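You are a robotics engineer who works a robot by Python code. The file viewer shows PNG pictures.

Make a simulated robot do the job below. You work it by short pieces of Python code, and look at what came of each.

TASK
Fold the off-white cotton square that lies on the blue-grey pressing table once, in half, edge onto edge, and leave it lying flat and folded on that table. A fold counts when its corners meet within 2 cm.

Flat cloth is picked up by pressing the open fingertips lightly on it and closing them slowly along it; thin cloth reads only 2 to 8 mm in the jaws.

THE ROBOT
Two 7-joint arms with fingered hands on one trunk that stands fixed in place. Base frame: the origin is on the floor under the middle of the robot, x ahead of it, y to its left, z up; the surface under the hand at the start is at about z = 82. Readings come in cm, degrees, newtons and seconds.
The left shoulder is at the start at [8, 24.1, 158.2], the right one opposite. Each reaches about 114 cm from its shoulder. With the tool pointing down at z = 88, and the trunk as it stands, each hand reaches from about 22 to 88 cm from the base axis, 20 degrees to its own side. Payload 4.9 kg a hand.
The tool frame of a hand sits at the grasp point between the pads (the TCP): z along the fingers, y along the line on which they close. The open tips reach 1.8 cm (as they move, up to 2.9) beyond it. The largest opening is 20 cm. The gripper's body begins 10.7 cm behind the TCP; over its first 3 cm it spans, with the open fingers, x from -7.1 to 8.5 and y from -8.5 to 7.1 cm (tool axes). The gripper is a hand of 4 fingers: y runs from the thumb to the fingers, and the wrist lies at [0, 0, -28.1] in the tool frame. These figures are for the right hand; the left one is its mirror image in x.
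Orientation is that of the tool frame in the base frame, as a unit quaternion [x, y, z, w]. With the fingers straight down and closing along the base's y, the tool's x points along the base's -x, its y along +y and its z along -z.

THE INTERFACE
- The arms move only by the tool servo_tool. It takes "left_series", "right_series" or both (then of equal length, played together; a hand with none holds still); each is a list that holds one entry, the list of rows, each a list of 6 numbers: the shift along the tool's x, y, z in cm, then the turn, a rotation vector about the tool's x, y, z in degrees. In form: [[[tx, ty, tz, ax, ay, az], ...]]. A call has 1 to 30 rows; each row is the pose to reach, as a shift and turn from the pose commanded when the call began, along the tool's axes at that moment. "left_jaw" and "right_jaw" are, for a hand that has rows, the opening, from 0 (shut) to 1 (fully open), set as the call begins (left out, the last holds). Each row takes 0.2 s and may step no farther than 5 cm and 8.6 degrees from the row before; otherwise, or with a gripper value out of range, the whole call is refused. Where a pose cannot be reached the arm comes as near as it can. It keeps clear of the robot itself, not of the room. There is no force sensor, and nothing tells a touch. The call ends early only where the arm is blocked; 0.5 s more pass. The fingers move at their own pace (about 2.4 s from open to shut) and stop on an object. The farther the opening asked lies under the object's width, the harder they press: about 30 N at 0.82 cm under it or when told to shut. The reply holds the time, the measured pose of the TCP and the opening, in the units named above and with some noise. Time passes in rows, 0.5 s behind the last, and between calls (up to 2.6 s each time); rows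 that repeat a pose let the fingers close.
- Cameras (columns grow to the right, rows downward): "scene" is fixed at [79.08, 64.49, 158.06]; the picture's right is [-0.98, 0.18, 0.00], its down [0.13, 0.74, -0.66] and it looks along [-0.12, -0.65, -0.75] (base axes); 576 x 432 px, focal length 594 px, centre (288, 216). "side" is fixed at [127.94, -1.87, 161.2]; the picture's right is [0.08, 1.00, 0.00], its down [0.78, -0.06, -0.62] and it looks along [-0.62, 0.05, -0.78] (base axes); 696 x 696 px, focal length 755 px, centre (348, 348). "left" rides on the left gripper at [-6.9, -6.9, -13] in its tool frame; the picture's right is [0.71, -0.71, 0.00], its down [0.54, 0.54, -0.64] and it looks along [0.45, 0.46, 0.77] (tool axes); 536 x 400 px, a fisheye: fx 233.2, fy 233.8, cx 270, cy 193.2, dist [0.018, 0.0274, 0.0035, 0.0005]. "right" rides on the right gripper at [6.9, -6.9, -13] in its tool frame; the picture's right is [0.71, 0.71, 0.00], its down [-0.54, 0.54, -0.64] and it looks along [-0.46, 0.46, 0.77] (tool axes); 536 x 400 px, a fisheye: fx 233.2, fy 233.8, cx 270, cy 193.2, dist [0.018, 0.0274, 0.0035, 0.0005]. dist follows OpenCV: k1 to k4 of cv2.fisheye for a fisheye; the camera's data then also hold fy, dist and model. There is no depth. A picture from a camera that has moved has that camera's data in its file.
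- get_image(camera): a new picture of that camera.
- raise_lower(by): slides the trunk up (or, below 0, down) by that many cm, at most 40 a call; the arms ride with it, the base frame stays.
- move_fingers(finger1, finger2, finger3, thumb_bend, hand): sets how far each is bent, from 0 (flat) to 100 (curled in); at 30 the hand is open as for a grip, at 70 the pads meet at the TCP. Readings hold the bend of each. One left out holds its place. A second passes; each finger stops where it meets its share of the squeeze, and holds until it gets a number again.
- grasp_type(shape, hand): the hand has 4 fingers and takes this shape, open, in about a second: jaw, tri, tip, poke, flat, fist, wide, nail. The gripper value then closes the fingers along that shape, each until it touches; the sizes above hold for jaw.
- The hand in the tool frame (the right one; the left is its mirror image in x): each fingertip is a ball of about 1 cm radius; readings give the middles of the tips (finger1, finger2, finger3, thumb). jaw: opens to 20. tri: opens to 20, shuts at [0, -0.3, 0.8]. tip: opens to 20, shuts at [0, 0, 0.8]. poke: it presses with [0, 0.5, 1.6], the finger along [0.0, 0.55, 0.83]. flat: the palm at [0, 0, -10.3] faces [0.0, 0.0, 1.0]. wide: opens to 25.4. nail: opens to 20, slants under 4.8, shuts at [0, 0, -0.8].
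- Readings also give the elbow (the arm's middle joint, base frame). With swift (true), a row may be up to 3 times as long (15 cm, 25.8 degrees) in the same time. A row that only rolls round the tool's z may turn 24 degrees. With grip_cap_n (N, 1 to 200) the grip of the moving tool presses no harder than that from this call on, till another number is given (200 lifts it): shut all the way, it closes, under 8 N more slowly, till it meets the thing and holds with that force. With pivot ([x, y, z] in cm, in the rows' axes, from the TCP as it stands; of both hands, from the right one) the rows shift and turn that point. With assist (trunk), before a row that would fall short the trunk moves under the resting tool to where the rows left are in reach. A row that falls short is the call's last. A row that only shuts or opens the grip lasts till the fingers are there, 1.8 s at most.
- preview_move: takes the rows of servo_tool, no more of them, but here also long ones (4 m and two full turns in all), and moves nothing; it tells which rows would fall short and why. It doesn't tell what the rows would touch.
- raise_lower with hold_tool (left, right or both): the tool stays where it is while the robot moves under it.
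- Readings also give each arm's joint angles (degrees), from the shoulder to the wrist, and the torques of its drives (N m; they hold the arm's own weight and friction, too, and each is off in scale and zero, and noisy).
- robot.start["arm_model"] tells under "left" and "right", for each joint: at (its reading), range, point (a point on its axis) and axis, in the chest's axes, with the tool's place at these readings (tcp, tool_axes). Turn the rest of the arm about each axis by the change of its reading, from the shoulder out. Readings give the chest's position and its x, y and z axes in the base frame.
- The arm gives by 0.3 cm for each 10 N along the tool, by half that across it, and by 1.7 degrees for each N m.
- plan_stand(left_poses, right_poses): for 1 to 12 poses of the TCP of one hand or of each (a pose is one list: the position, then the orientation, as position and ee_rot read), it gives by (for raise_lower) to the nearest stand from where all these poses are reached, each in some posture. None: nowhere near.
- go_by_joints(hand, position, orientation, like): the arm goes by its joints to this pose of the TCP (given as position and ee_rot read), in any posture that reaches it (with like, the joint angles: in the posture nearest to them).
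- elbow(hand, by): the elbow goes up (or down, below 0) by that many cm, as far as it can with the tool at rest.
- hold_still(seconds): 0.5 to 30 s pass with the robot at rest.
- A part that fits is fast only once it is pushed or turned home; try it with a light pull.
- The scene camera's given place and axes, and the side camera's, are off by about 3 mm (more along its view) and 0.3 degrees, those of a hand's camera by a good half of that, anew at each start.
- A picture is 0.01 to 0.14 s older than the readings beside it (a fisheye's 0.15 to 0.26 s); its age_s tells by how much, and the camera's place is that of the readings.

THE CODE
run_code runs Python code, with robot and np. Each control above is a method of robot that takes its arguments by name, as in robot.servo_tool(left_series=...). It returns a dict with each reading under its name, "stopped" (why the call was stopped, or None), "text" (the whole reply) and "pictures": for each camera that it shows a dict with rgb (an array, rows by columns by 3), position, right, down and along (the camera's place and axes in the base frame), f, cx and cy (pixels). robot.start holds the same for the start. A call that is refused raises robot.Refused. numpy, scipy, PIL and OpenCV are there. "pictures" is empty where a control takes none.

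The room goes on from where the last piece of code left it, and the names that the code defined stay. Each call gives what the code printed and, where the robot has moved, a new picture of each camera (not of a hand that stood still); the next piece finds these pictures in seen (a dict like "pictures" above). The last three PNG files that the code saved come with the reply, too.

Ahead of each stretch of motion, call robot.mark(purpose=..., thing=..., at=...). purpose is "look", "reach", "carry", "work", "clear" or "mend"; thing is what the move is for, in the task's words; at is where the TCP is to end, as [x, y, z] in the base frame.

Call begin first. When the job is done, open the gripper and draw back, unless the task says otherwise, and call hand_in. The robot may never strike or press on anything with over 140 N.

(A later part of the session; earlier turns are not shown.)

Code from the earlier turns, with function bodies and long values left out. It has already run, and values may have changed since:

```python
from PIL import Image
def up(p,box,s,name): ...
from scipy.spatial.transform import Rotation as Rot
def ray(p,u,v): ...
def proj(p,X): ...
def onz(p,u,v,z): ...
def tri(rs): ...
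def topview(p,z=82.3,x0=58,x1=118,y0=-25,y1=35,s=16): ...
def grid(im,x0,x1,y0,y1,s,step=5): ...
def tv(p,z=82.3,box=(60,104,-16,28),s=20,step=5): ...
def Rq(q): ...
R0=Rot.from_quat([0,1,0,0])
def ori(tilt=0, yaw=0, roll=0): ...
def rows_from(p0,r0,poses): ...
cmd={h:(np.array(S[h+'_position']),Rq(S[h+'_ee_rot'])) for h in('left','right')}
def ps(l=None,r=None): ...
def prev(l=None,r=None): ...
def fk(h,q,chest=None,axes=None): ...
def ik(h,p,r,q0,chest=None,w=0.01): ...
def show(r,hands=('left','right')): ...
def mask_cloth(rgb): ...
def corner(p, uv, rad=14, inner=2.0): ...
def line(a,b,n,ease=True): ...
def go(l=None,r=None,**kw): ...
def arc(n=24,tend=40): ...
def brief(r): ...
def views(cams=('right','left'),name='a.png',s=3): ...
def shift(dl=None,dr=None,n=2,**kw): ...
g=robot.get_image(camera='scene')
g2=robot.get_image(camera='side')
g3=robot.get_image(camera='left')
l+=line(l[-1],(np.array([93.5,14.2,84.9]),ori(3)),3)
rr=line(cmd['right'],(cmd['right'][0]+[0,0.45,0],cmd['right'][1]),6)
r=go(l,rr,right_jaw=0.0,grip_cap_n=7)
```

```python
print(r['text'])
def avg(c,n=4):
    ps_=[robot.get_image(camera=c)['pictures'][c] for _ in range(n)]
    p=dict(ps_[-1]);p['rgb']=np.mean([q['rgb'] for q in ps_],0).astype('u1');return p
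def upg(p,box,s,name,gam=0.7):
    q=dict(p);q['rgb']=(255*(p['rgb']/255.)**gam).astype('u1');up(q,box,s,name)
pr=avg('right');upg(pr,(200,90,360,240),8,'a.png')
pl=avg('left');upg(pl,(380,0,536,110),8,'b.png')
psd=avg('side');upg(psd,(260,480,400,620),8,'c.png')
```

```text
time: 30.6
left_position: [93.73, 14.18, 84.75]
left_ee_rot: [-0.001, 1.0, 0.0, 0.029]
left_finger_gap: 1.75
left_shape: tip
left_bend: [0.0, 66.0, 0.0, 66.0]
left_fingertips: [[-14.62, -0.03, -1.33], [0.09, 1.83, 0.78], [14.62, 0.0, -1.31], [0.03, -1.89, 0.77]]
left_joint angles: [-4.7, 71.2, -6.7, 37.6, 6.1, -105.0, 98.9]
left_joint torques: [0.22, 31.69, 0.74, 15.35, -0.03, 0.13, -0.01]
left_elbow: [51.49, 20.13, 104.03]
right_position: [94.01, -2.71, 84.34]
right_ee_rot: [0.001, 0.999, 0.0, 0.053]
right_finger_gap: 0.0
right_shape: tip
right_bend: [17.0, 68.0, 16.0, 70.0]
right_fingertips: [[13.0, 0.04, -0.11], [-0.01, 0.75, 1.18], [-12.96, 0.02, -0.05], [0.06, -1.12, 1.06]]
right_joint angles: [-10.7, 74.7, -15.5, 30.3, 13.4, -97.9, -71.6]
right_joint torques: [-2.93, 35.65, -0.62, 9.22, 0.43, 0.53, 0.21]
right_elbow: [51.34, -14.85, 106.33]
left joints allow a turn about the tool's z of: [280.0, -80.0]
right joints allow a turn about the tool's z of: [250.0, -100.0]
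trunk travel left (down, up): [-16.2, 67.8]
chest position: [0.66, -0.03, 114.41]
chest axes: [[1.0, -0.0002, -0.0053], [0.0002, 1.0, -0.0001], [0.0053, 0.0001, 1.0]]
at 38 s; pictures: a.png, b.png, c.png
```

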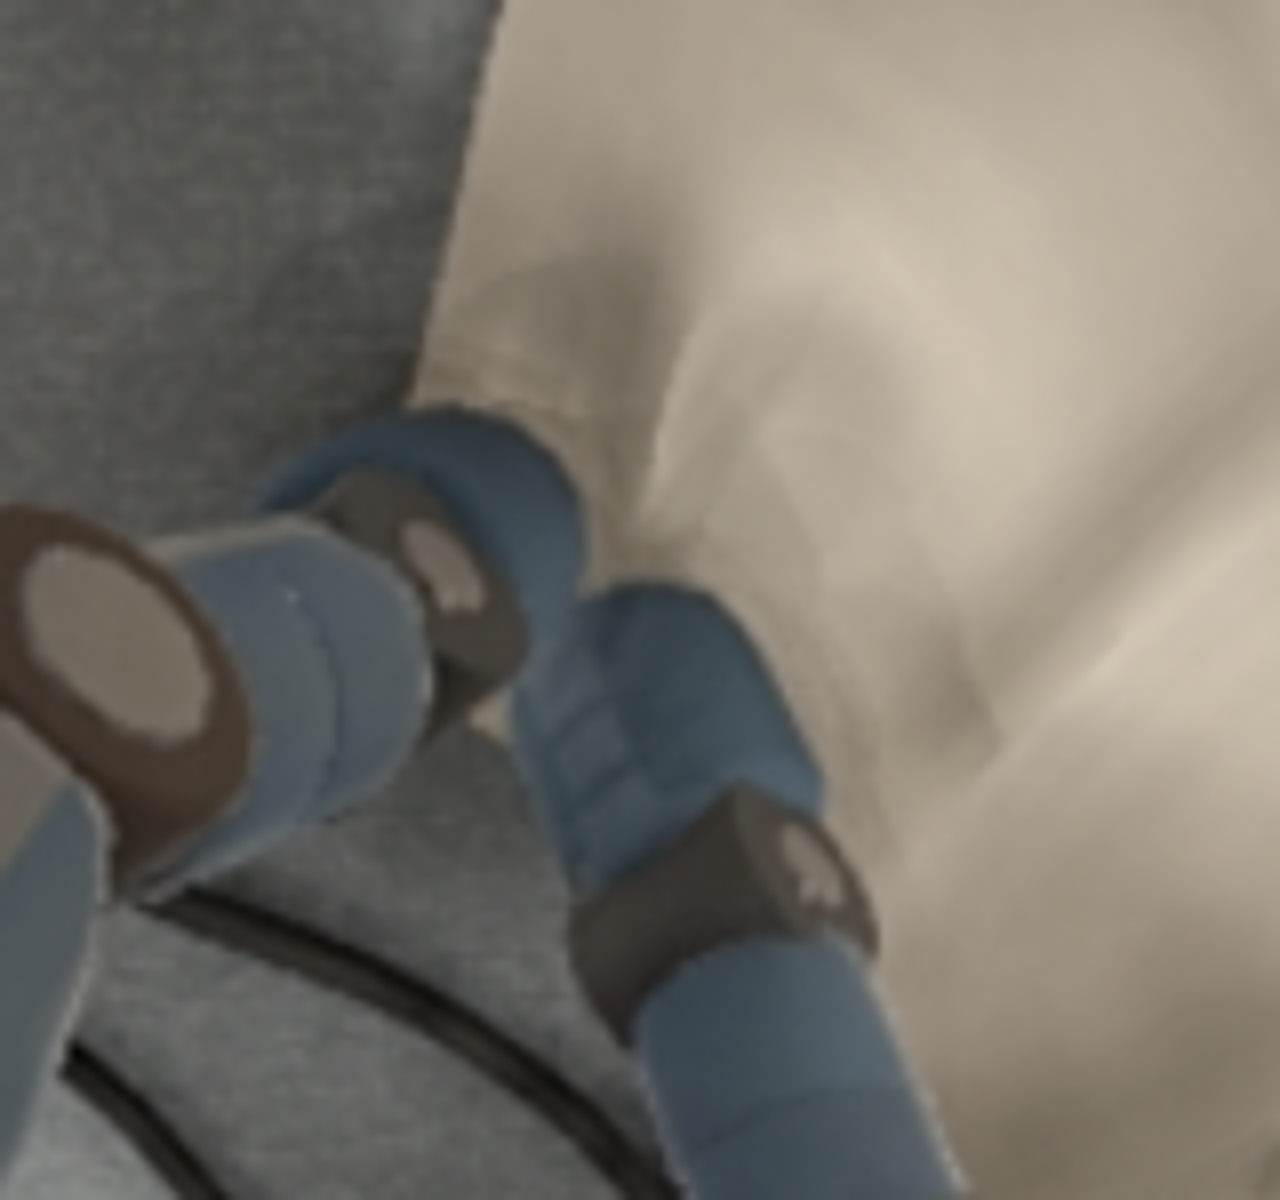

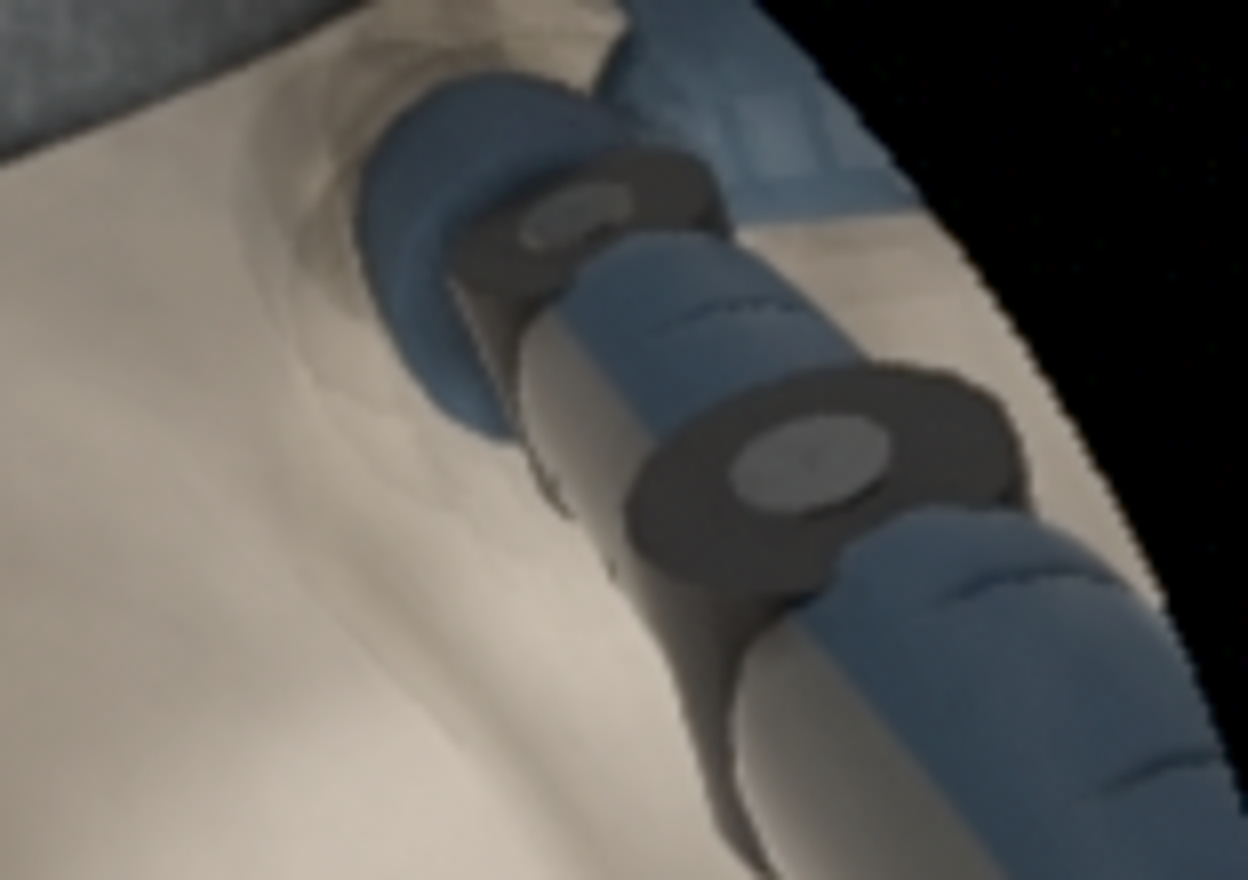

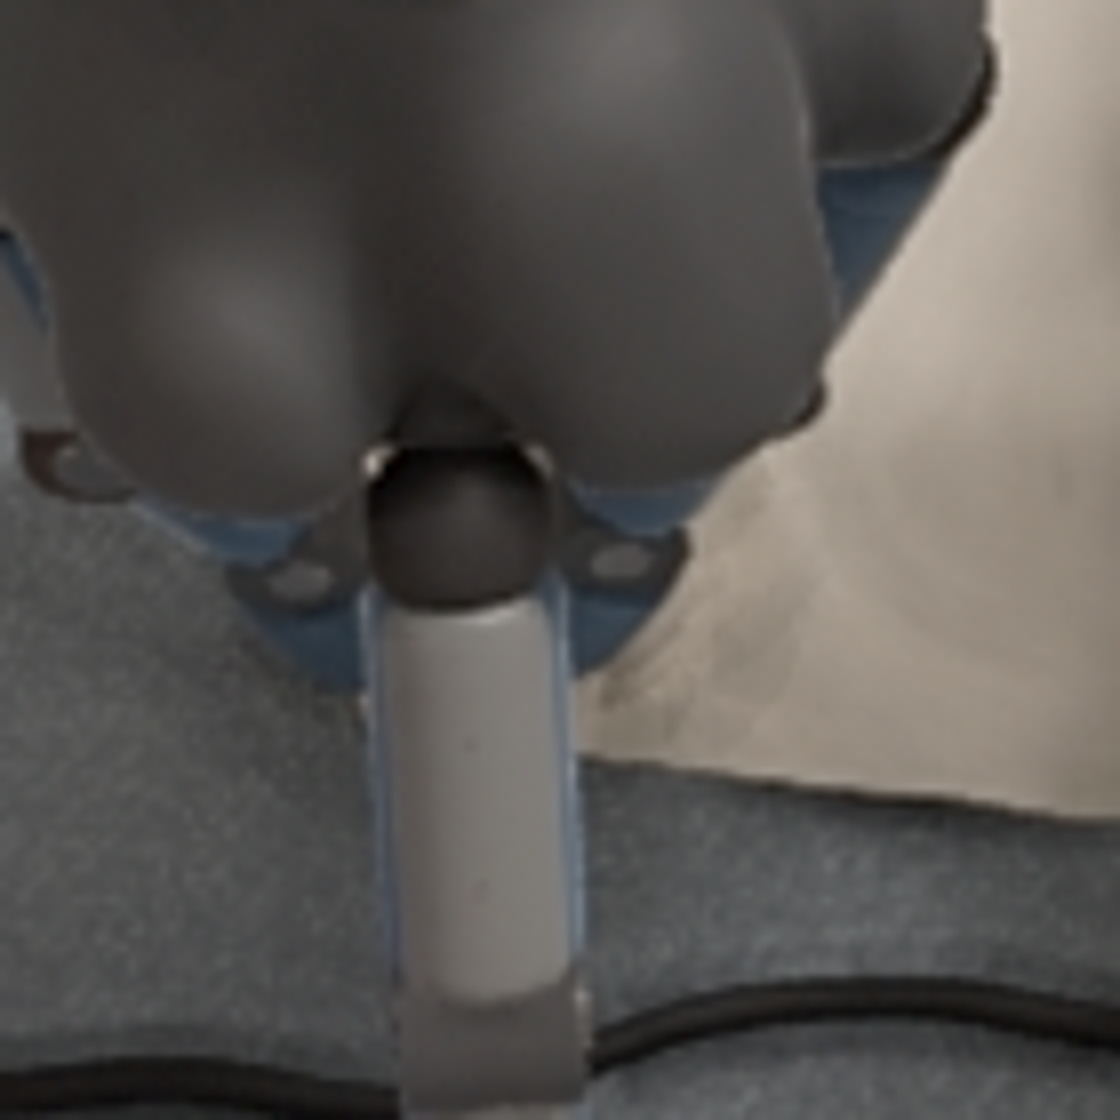

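```python
robot.mark(purpose='mend',thing='off-white cotton square (lift off the far corners to grip anew)',at=[93.5,-5.0,85.8])
p0,o0=cmd['right']
rr=[(p0+[0,0,0.6],o0),(p0+[0,-0.2,1.3],o0),(p0+[-0.1,-1.1,1.9],o0),(p0+[-0.2,-2.0,2.2],o0),(p0+[-0.3,-2.5,2.3],o0)]
l=line(cmd['left'],(np.array([93.0,16.5,86.5]),ori(3)),5)
r=go(l,rr)
brief(r);print(r['left_bend'],r['right_bend']);views()
```

```text
left err [ 0.35  0.04 -0.42] rot [-0.    0.36  0.11]
right err [-0.07  0.08  0.27] rot [0.11 0.04 0.01]
left [93.35, 16.54, 86.08] gap 1.75 tips [[1.83, 0.78], [-1.89, 0.77]] near [14.62, 0.0, -1.31] tau [0.21, 31.57, 0.7, 15.47, -0.11, 0.14, -0.05]
right [93.53, -4.97, 86.09] gap 0.0 tips [[0.75, 1.18], [-0.99, 1.1]] near [12.85, 0.01, 0.03] tau [-0.46, 45.92, -0.36, 13.31, -0.4, 0.11, -0.05]
stopped None t 39.1 [0.73, -0.0, 114.52]
[0.0, 66.0, 0.0, 66.0] [17.0, 67.0, 17.0, 70.0]
at 39 s; pictures: scene, right, left, side, a.png
```

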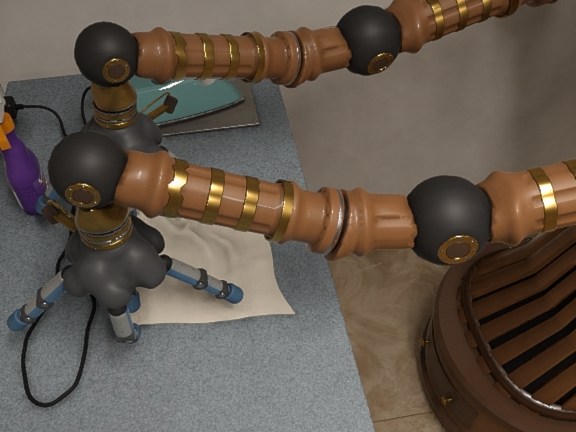

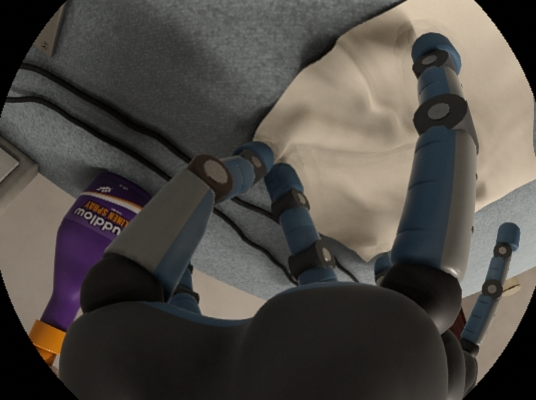

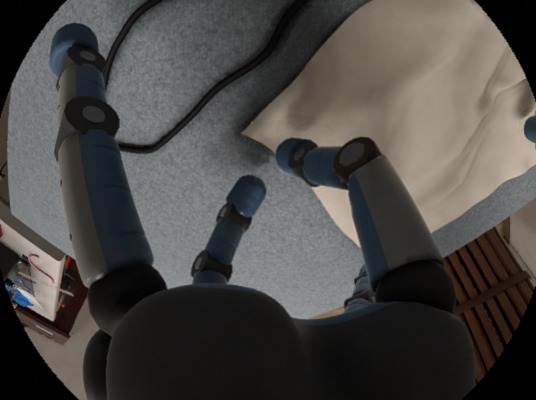

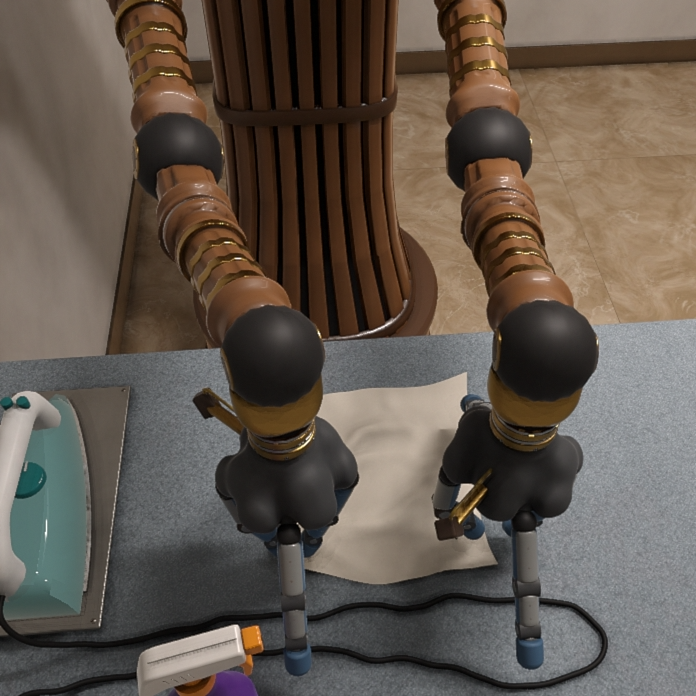

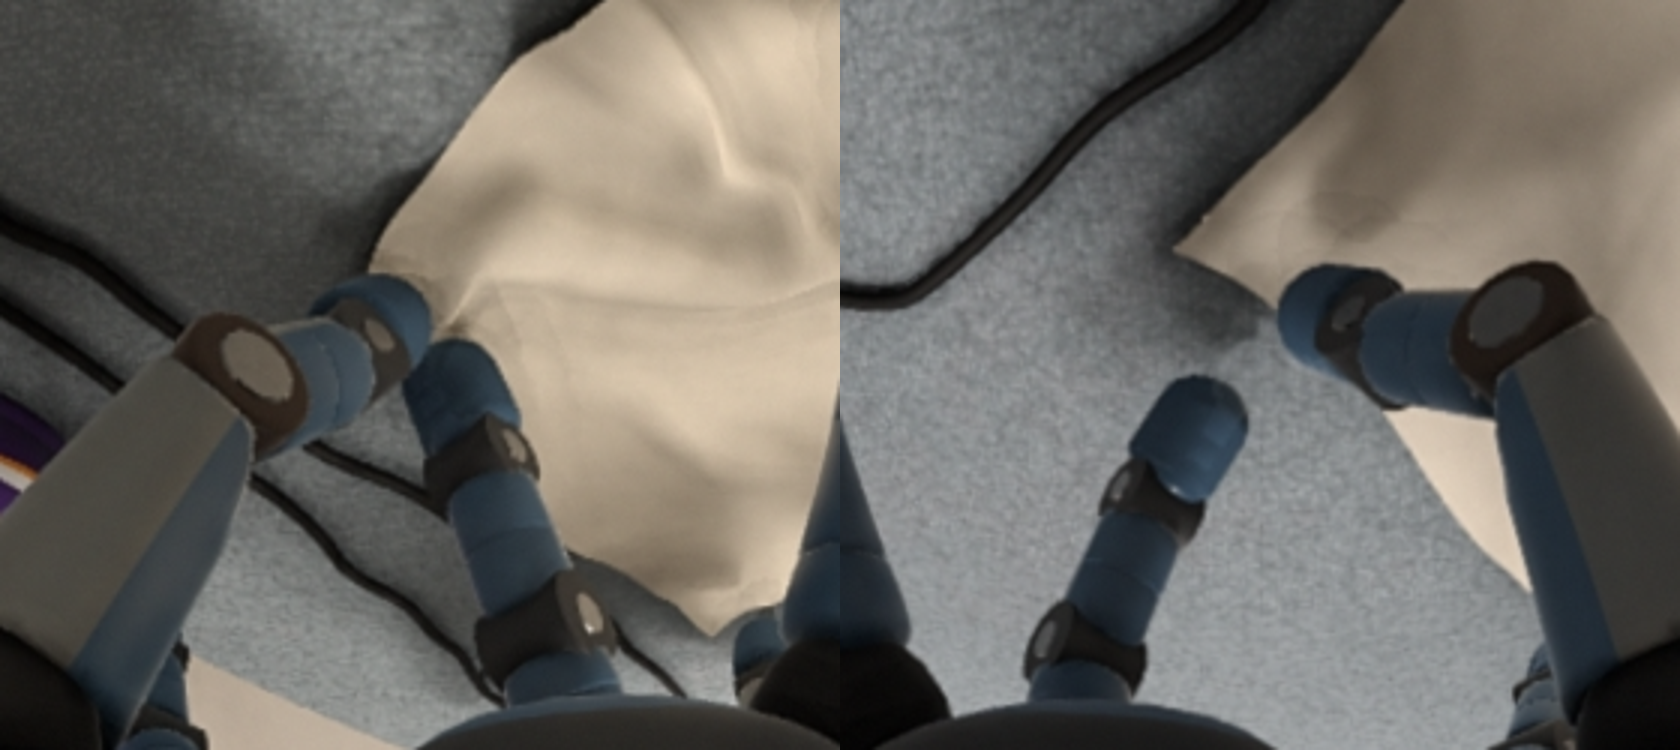

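```python
upg(seen['right'],(190,0,440,270),5,'a.png')
upg(seen['side'],(230,360,530,610),5,'b.png')
upg(seen['left'],(200,0,536,280),4,'c.png')
```

```text
at 39 s; pictures: a.png, b.png, c.png
```

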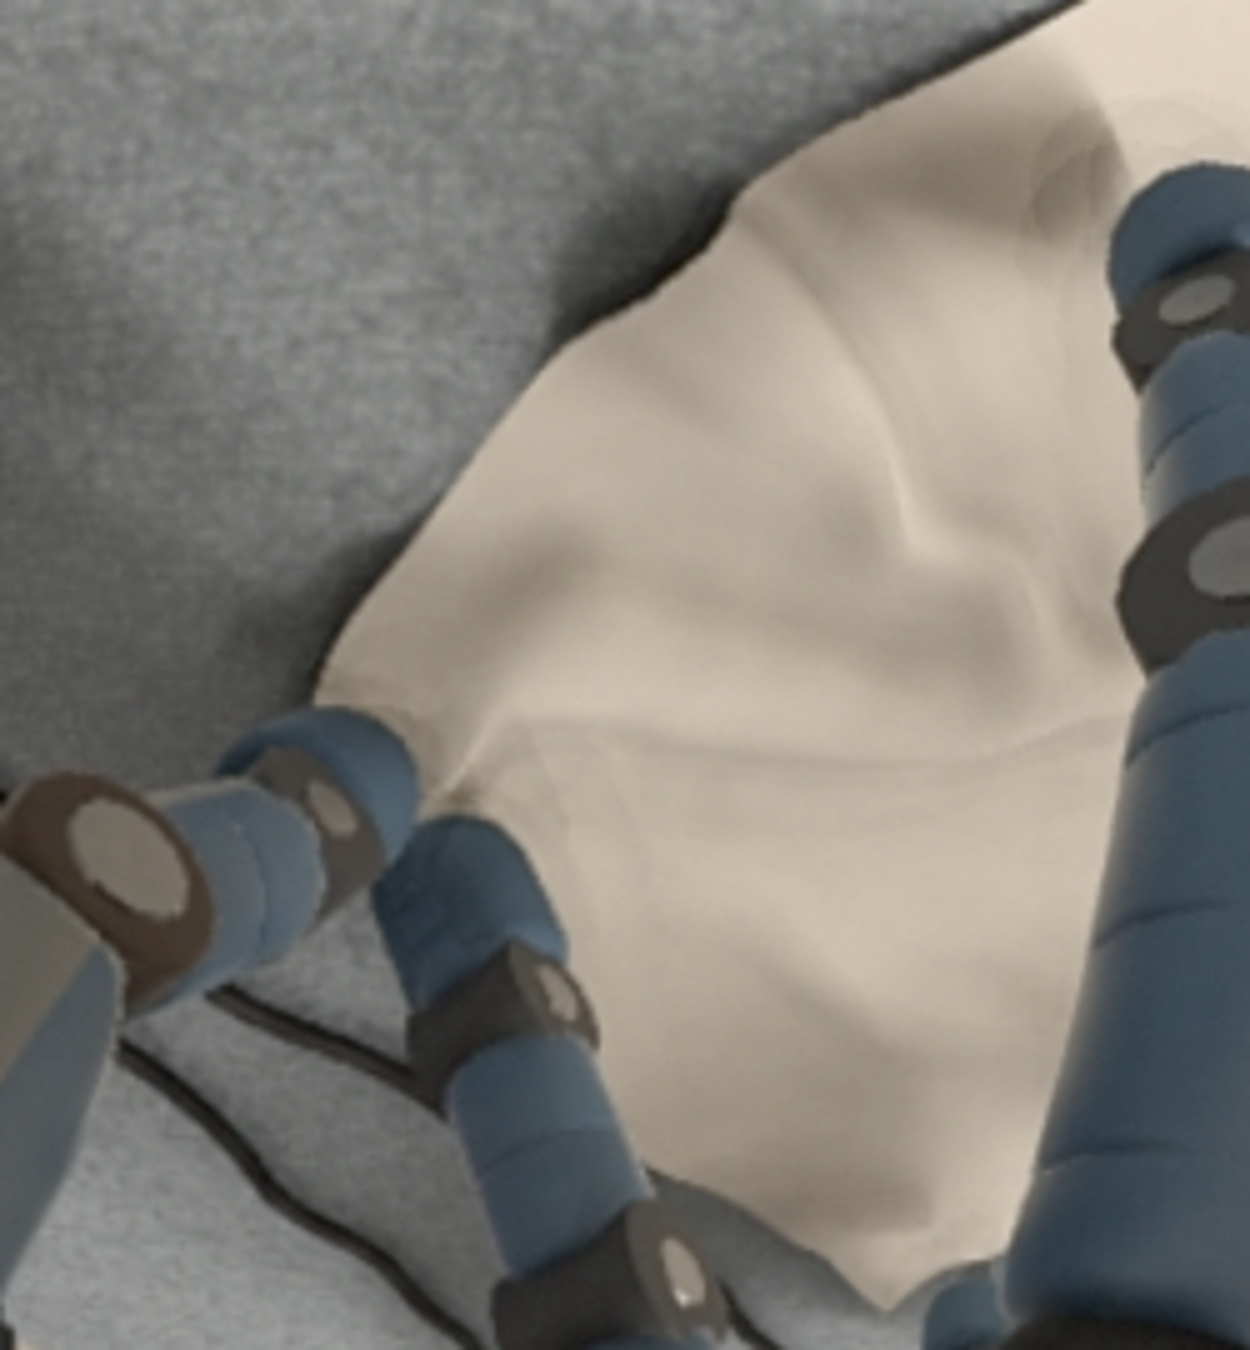

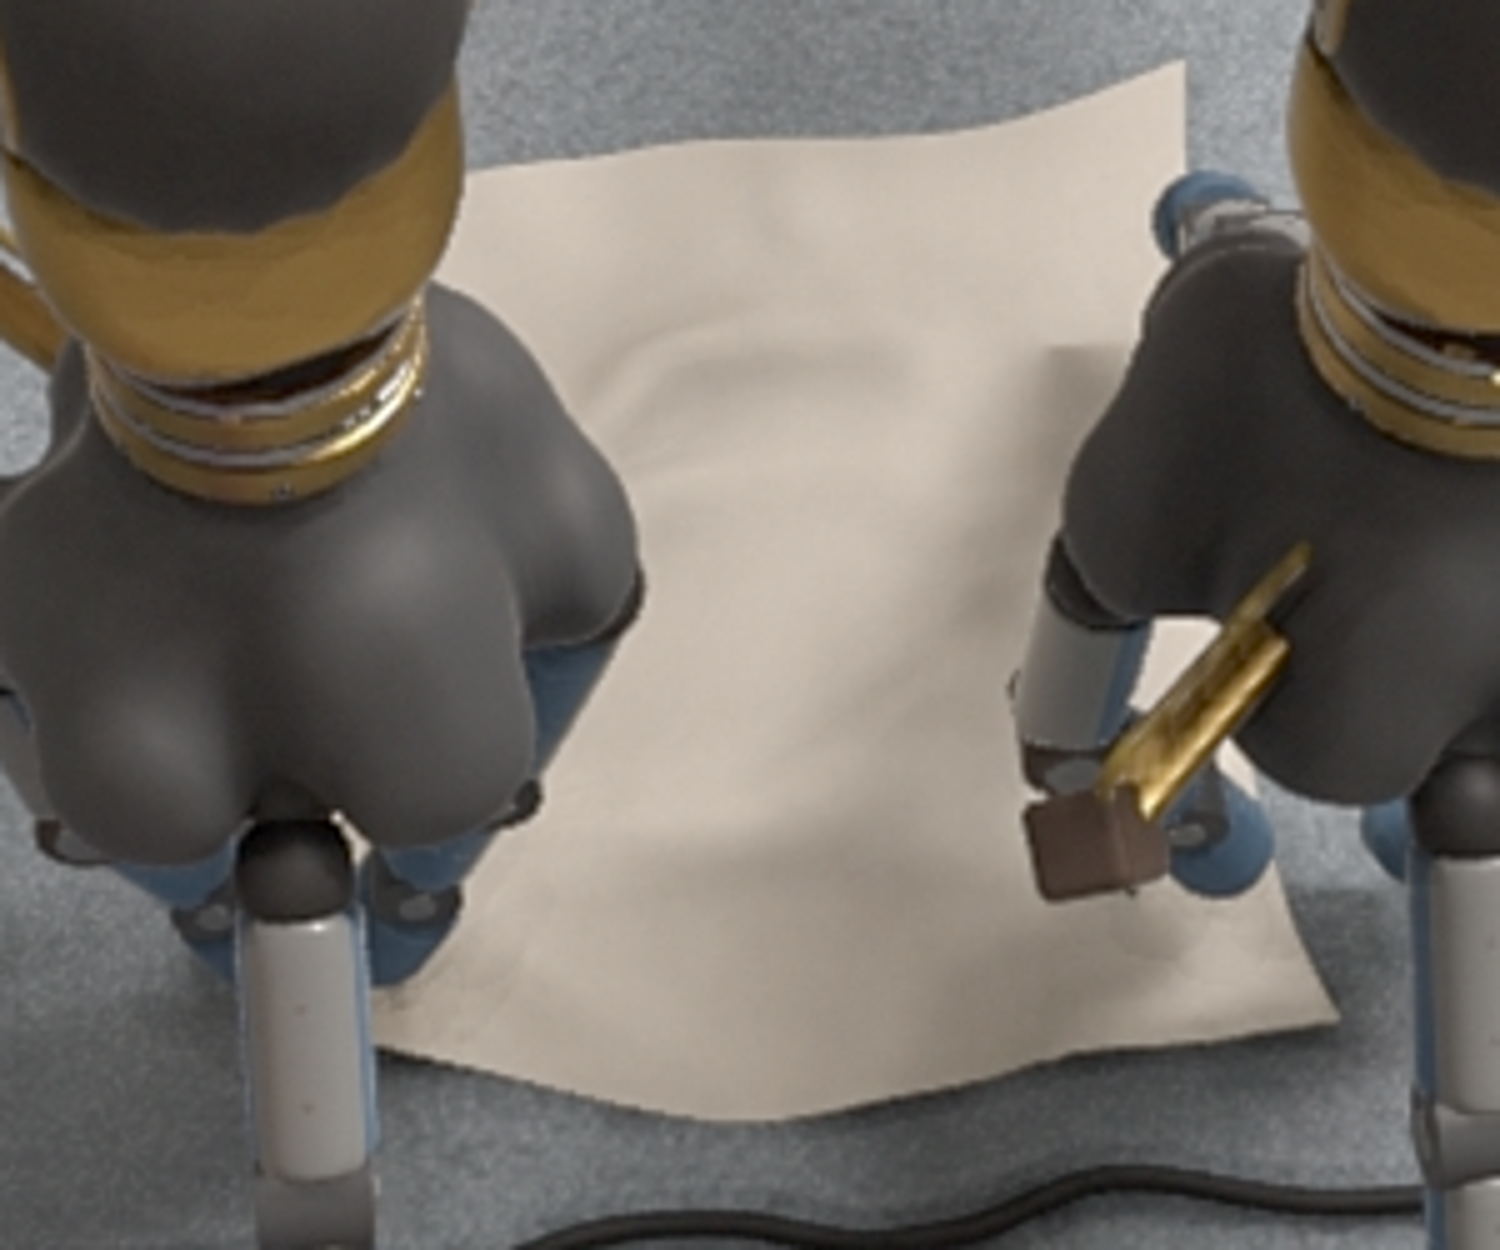

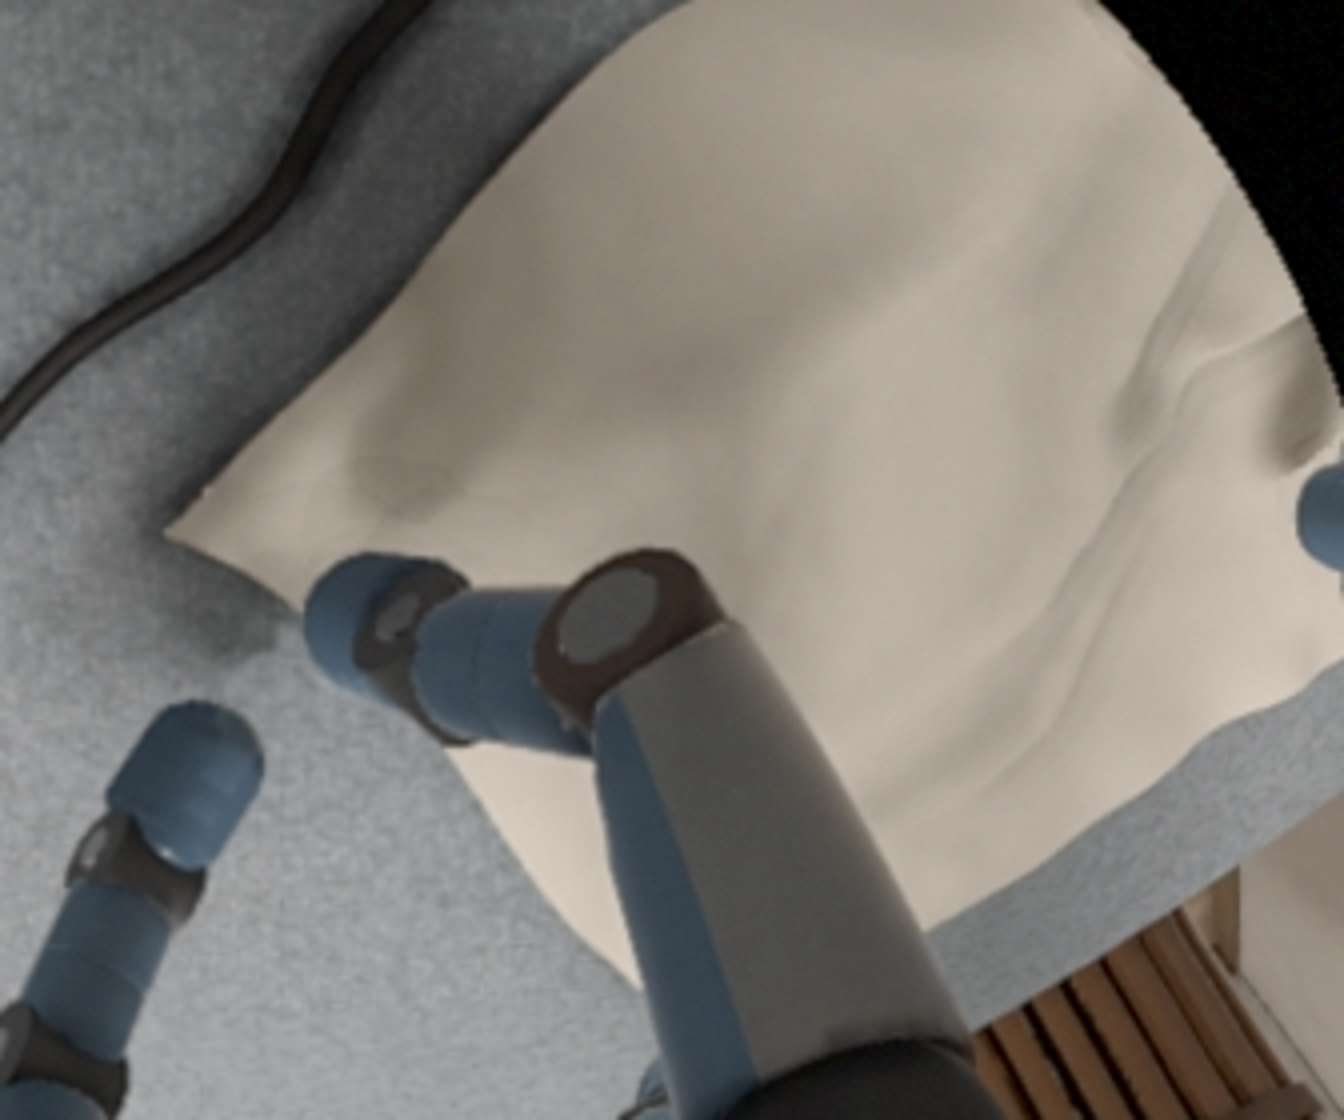

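```python
print('A',onz(seen['left'],535,165,82.2))
print(prev(r=[([95.6,-5.2,86],ori(8))]))
for yr,yl in((83,-97),(-97,-97)):
    rr=[([90,-6,88],ori(6,yr*.3)),([85,-7,88],ori(2,yr*.8)),([83.5,-7,86],ori(0,yr)),([83.5,-7,83.7],ori(0,yr))]
    l=[([88,19,88],ori(3,yl*.4)),([84,19,88],ori(0,yl)),([83,16,86],ori(0,yl)),([83,16,83.7],ori(0,yl))]
    print(prev(l,rr))
```

```text
A [70.99 -7.17 82.2 ]
every row is in reach
right fingertips at the last pose, as now bent (base frame): [[82.8, -5.2, 84.5], [95.7, -4.4, 85.0], [108.3, -5.2, 88.1], [95.7, -6.2, 85.1]]
every row is in reach
left fingertips at the last pose, as now bent (base frame): [[81.4, 1.5, 84.8], [85.1, 15.7, 82.7], [85.0, 30.5, 84.8], [81.3, 16.2, 82.7]]
right fingertips at the last pose, as now bent (base frame): [[81.9, -19.8, 84.0], [82.7, -6.9, 82.7], [85.0, 5.8, 84.0], [84.4, -7.1, 82.8]]
every row is in reach
left fingertips at the last pose, as now bent (base frame): [[81.4, 1.5, 84.8], [85.1, 15.7, 82.7], [85.0, 30.5, 84.8], [81.3, 16.2, 82.7]]
right fingertips at the last pose, as now bent (base frame): [[85.0, 5.8, 84.0], [84.2, -7.1, 82.7], [81.9, -19.8, 84.0], [82.5, -6.9, 82.8]]
at 39 s; pictures: scene, side
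```

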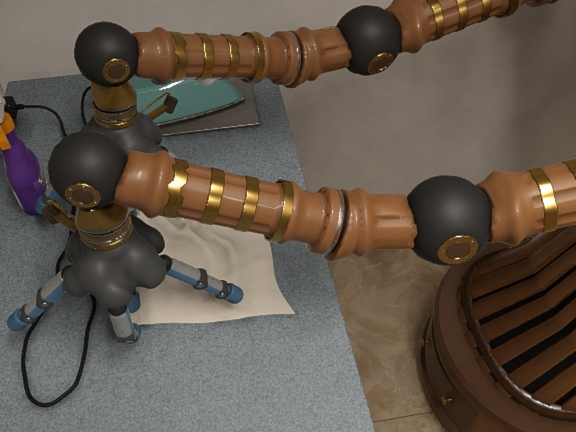

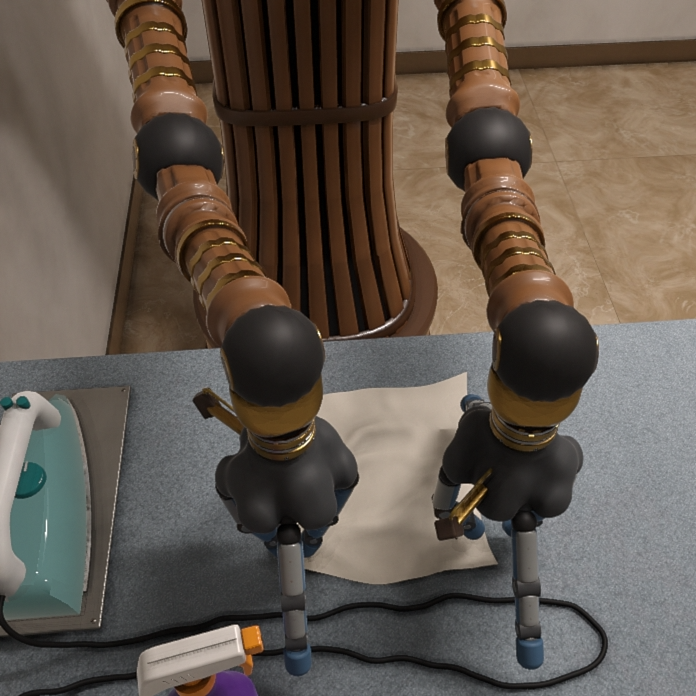

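```python
robot.mark(purpose='mend',thing='off-white cotton square (pull the ruck flat)',at=[95.7,-5.2,85.6])
r=go(None,line(cmd['right'],(np.array([95.7,-5.2,85.6]),ori(8)),4))
brief(r)
upg(robot.get_image(camera='right')['pictures']['right'],(190,0,440,270),4,'a.png')
```

```text
left err [ 0.37  0.03 -0.44] rot [-0.    0.36  0.11]
right err [-0.11  0.07  0.09] rot [ 0.01  0.09 -0.11]
left [93.37, 16.53, 86.06] gap 1.75 tips [[1.83, 0.78], [-1.89, 0.77]] near [14.62, 0.0, -1.31] tau [0.26, 31.56, 0.79, 15.19, 0.02, 0.09, 0.01]
right [95.59, -5.13, 85.69] gap 0.0 tips [[0.93, 1.29], [-0.89, 1.13]] near [12.98, -0.06, -0.08] tau [0.85, 46.77, -0.31, 13.8, -0.54, 0.04, 0.29]
stopped None t 40.7 [0.74, -0.0, 114.52]
at 41 s; pictures: scene, right, side, a.png
```

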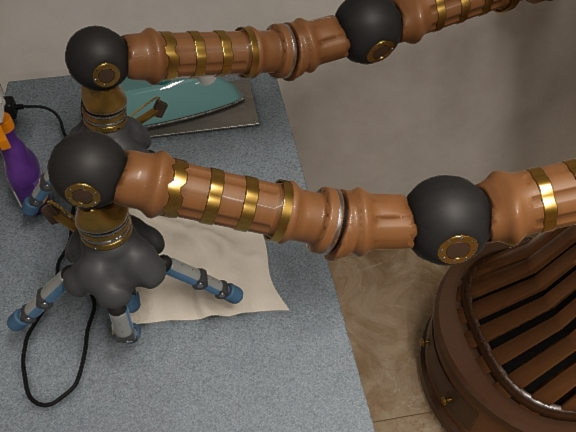

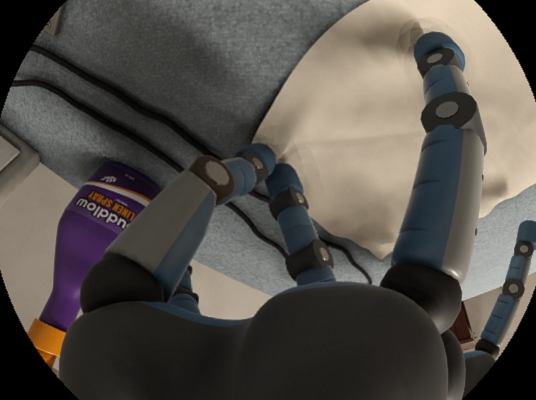

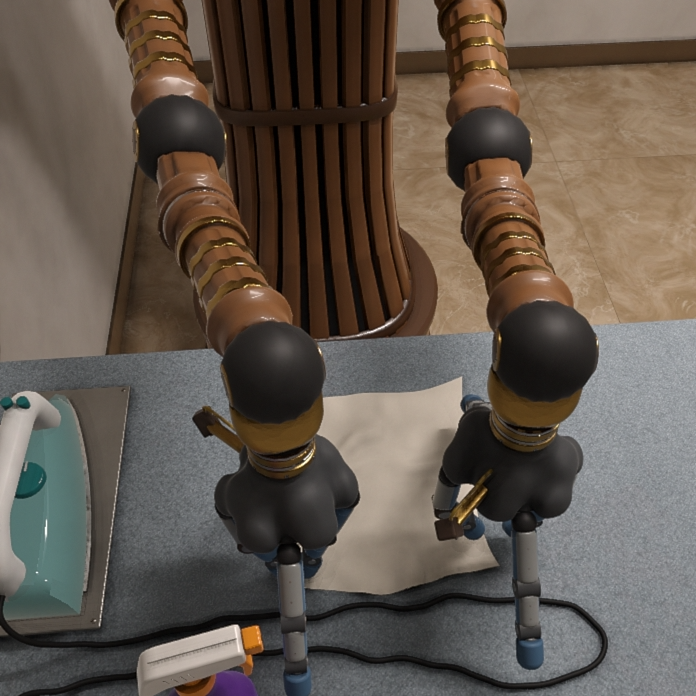

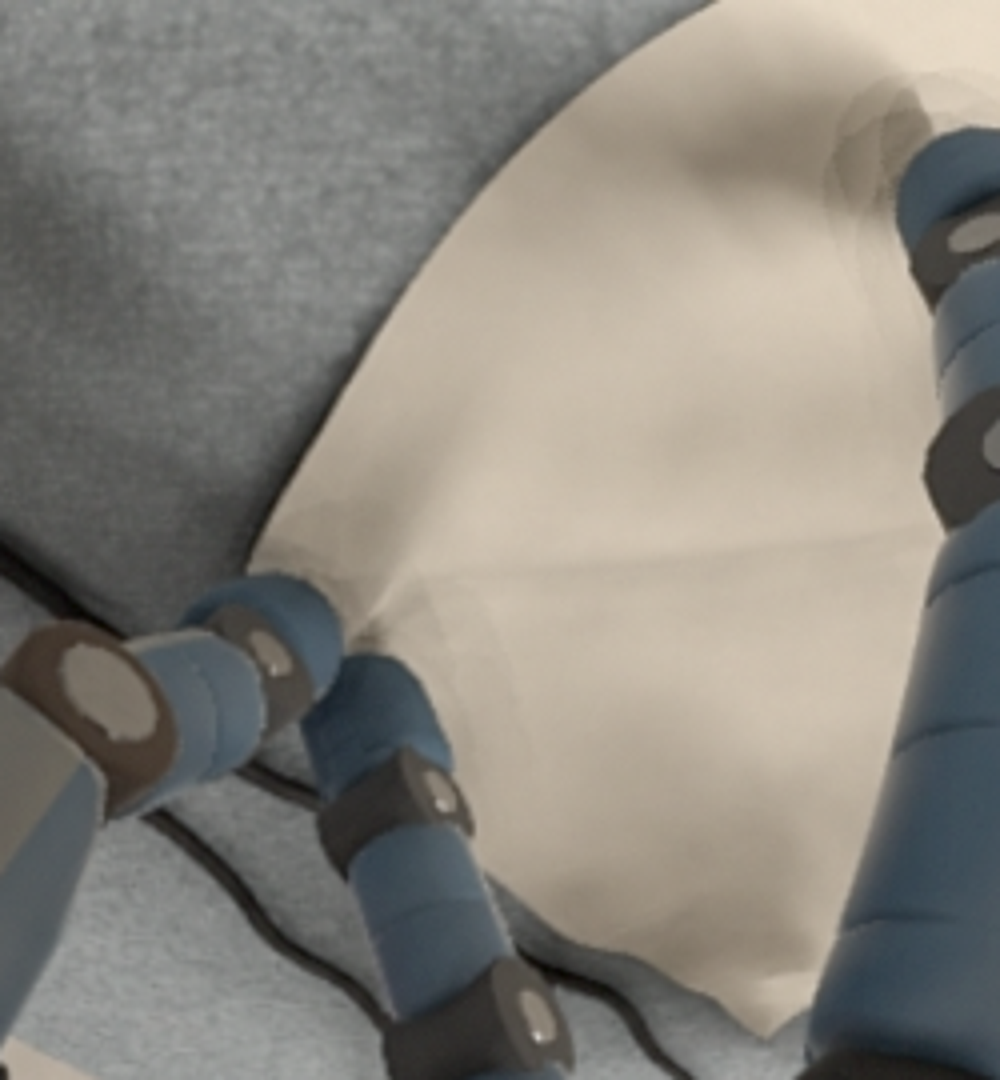

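```python
def hand_pts(h,p,o,gap=4.0,spare=(14.6,-1.3)):
    sg=1 if h=='right' else -1
    segs=[]
    for s in(1,-1):
        segs+=[([s*5.6,0,-10.3],[s*spare[0],0,spare[1]],1.25)]
        kn=5.8+gap*0.3
        segs+=[([0,s*5.6,-10.3],[0,s*kn,-4.2],1.2),([0,s*kn,-4.2],[0,s*(1+gap/2),0.8],1.15)]
        segs+=[([0,0,-13],[s*4.6,0,-12.5],2.7),([0,0,-13],[0,s*4.6,-12.5],2.7),([s*3,3,-13],[s*3,-3,-13],2.8)]
    segs+=[([sg*3,-3,-15],[sg*7.2,-7.2,-13.5],1.9),([0,0,-17],[0,0,-28],5.2)]
    pts=[];rad=[]
    for a,b,rr_ in segs:
        for t in np.linspace(0,1,12): pts.append(np.array(a)*(1-t)+np.array(b)*t);rad.append(rr_)
    return o.apply(np.array(pts))+p,np.array(rad)
def clear(l,r_,**kw):
    out=[]
    for (pl,ol),(pr_,or_) in zip(l,r_):
        a,ra=hand_pts('left',pl,ol,**kw);b,rb=hand_pts('right',pr_,or_,**kw)
        d=np.linalg.norm(a[:,None]-b[None],axis=2)-ra[:,None]-rb[None]
        out.append((d.min(),(a[:,2]-ra).min(),(b[:,2]-rb).min()))
    return np.array(out)
from scipy.interpolate import PchipInterpolator
def keyed(keys,n):
    # keys: (row, x,y,z,tilt,yaw); tilt about the base y axis, after the yaw
    k=np.array(keys,float);f=PchipInterpolator(k[:,0],k[:,1:])
    return [(f(i)[:3],ori2(f(i)[3],f(i)[4])) for i in range(1,n+1)]
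def ori2(tilt,yaw): return Rot.from_euler('y',-tilt,degrees=True)*Rot.from_euler('z',yaw,degrees=True)*R0
def steps(h,path):
    ps_=[cmd[h]]+path
    return max(np.linalg.norm(a[0]-b[0]) for a,b in zip(ps_,ps_[1:])),max(np.degrees((a[1].inv()*b[1]).magnitude()) for a,b in zip(ps_,ps_[1:]))
N=19
l=keyed([(0,93,16.5,86.5,3,0),(4,89,20,88,3,-26),(9,84.5,21,89,1.5,-66),(14,83,19,88.5,0,-95),(19,83.3,16,87.5,0,-95)],N)
rr=keyed([(0,95.7,-5.2,85.6,8,0),(3,95.6,-5.2,86.0,8,0),(6,92.5,-5.8,88,7,12),(12,87,-7.3,89,3,54),(19,85,-7.3,87.5,0,85)],N)
print(clear(l,rr).T,steps('left',l),steps('right',rr))
print(prev(l,rr))
```

```text
[[ 6.71  6.64  6.75  6.92  7.13  7.67  8.57  7.91  7.71  7.59  7.31  7.03
   6.91  7.    5.84  4.48  3.24  2.2   1.25]
 [84.97 85.36 85.7  85.98 86.24 86.5  86.73 86.91 86.98 86.96 86.9  86.8
  86.68 86.55 86.4  86.22 86.02 85.79 85.55]
 [83.66 83.8  84.01 84.6  85.42 85.98 86.22 86.44 86.62 86.77 86.88 86.92
  86.91 86.83 86.69 86.5  86.24 85.92 85.55]] (np.float64(1.6047480764747852), np.float64(8.519388426015825)) (np.float64(1.5395398743860116), np.float64(7.880057279860638))
every row is in reach
left fingertips at the last pose, as now bent (base frame): [[82.2, 1.4, 88.6], [85.4, 15.8, 86.5], [84.8, 30.5, 88.6], [81.6, 16.1, 86.5]]
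right fingertips at the last pose, as now bent (base frame): [[83.8, -20.3, 87.8], [84.1, -7.2, 86.4], [86.1, 5.7, 87.8], [85.9, -7.4, 86.6]]
at 41 s; pictures: scene, side
```

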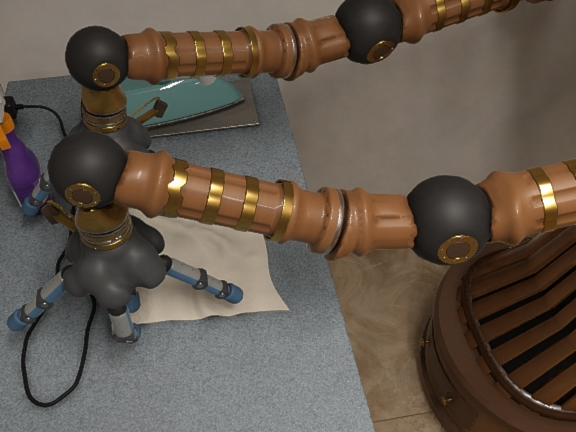

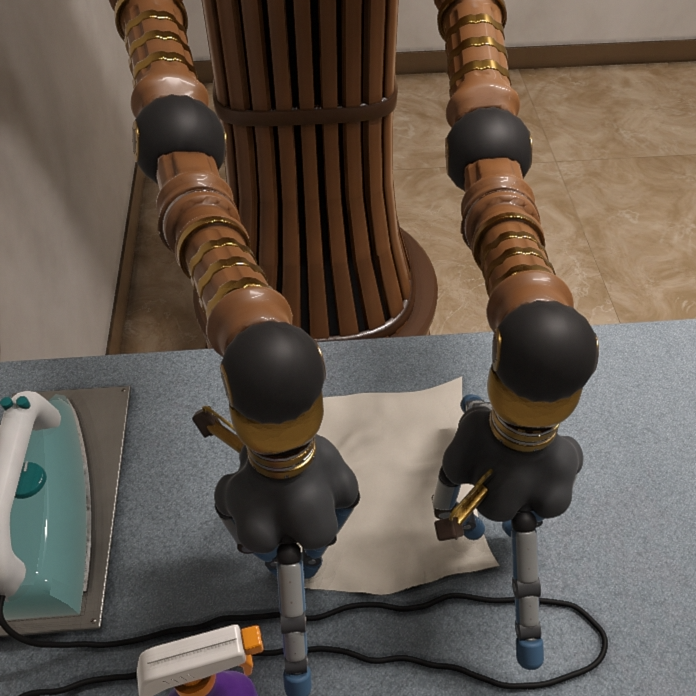

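```python
robot.mark(purpose='reach',thing='off-white cotton square (middles of the two side edges)',at=[85,-7.3,84])
r=go(l[:12],rr[:12],left_jaw=0.2,right_jaw=0.2)
show(r)
```

```text
left err [ 0.04 -0.14 -0.28] rot [0.08 0.14 0.13]
right err [-0.04 -0.06  0.34] rot [-0.03  0.28 -0.1 ]
t 44.2 stopped None chest [0.8, 0.1, 114.4]
left [83.35 19.91 88.49] z [0.004, 0.001, -1.0] gap 3.9 bend [0.0, 62.0, 0.0, 62.0]
   tips [[-14.62, -0.03, -1.33], [-0.04, 3.06, 0.81], [14.62, 0.0, -1.31], [0.01, -2.87, 0.79]]
   q [27.6, 77.0, -66.0, 71.4, 68.8, -107.2, 39.7] tau [0.15, 27.59, 15.97, 5.92, 0.0, -0.09, 0.01]
right [86.96 -7.36 89.34] z [0.047, -0.001, -0.999] gap 4.09 bend [0.0, 62.0, 0.0, 62.0]
   tips [[14.61, -0.01, -1.31], [-0.03, 3.0, 0.81], [-14.59, -0.04, -1.38], [-0.02, -2.99, 0.76]]
   q [2.8, 68.1, -32.9, 59.4, 33.5, -116.1, -115.3] tau [0.19, 42.28, 3.81, 11.32, -0.32, 0.03, 0.13]
at 44 s; pictures: scene, right, left, side
```

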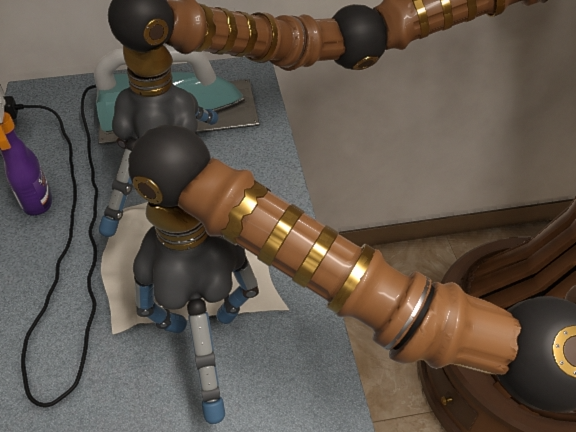

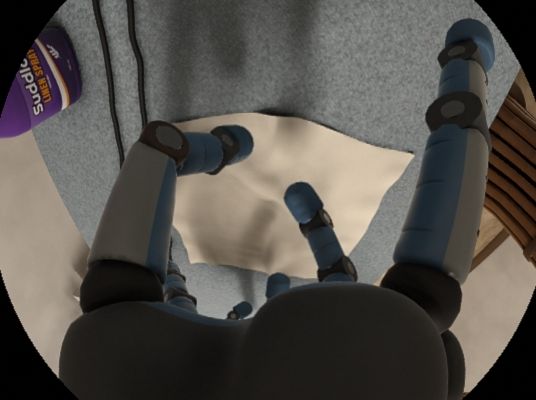

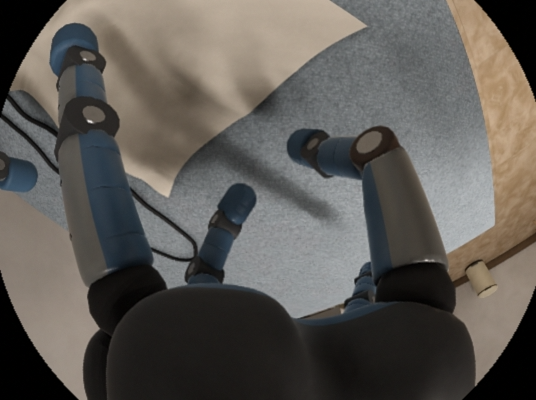

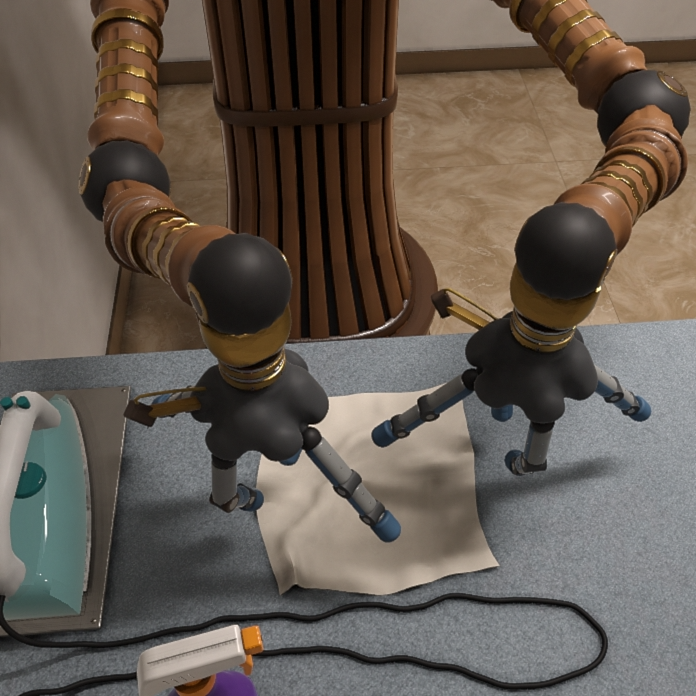

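```python
M4=dict(seen)
bx=(66,104,-14,24)
Image.fromarray(np.vstack([np.hstack([tv(M4['side'],82.2,bx,20,2),tv(M4['scene'],82.2,bx,20,2)]),np.hstack([tv(M4['right'],82.2,bx,20,2),tv(M4['left'],82.2,bx,20,2)])])).save('a.png')
upg(M4['side'],(240,440,400,610),7,'b.png',1)
upg(M4['right'],(130,90,430,290),5,'c.png',1)
for nm,uv in(('right',(414,153)),('left',(367,27)),('left',(169,198)),('side',(498,566)),('side',(280,595))):
    c=corner(M4[nm],np.array(uv,float),rad=10);print(nm,c,onz(M4[nm],*c,82.2))
```

```text
right [415.16 154.7 ] [71.63 -8.69 82.2 ]
left [366.92  25.5 ] [70.74 17.36 82.2 ]
left [168.04 197.5 ] [96.86 17.02 82.2 ]
side [499.25 564.94] [96.42 17.15 82.2 ]
side [276.02 602.9 ] [98.68 -7.17 82.2 ]
at 44 s; pictures: a.png, b.png, c.png
```

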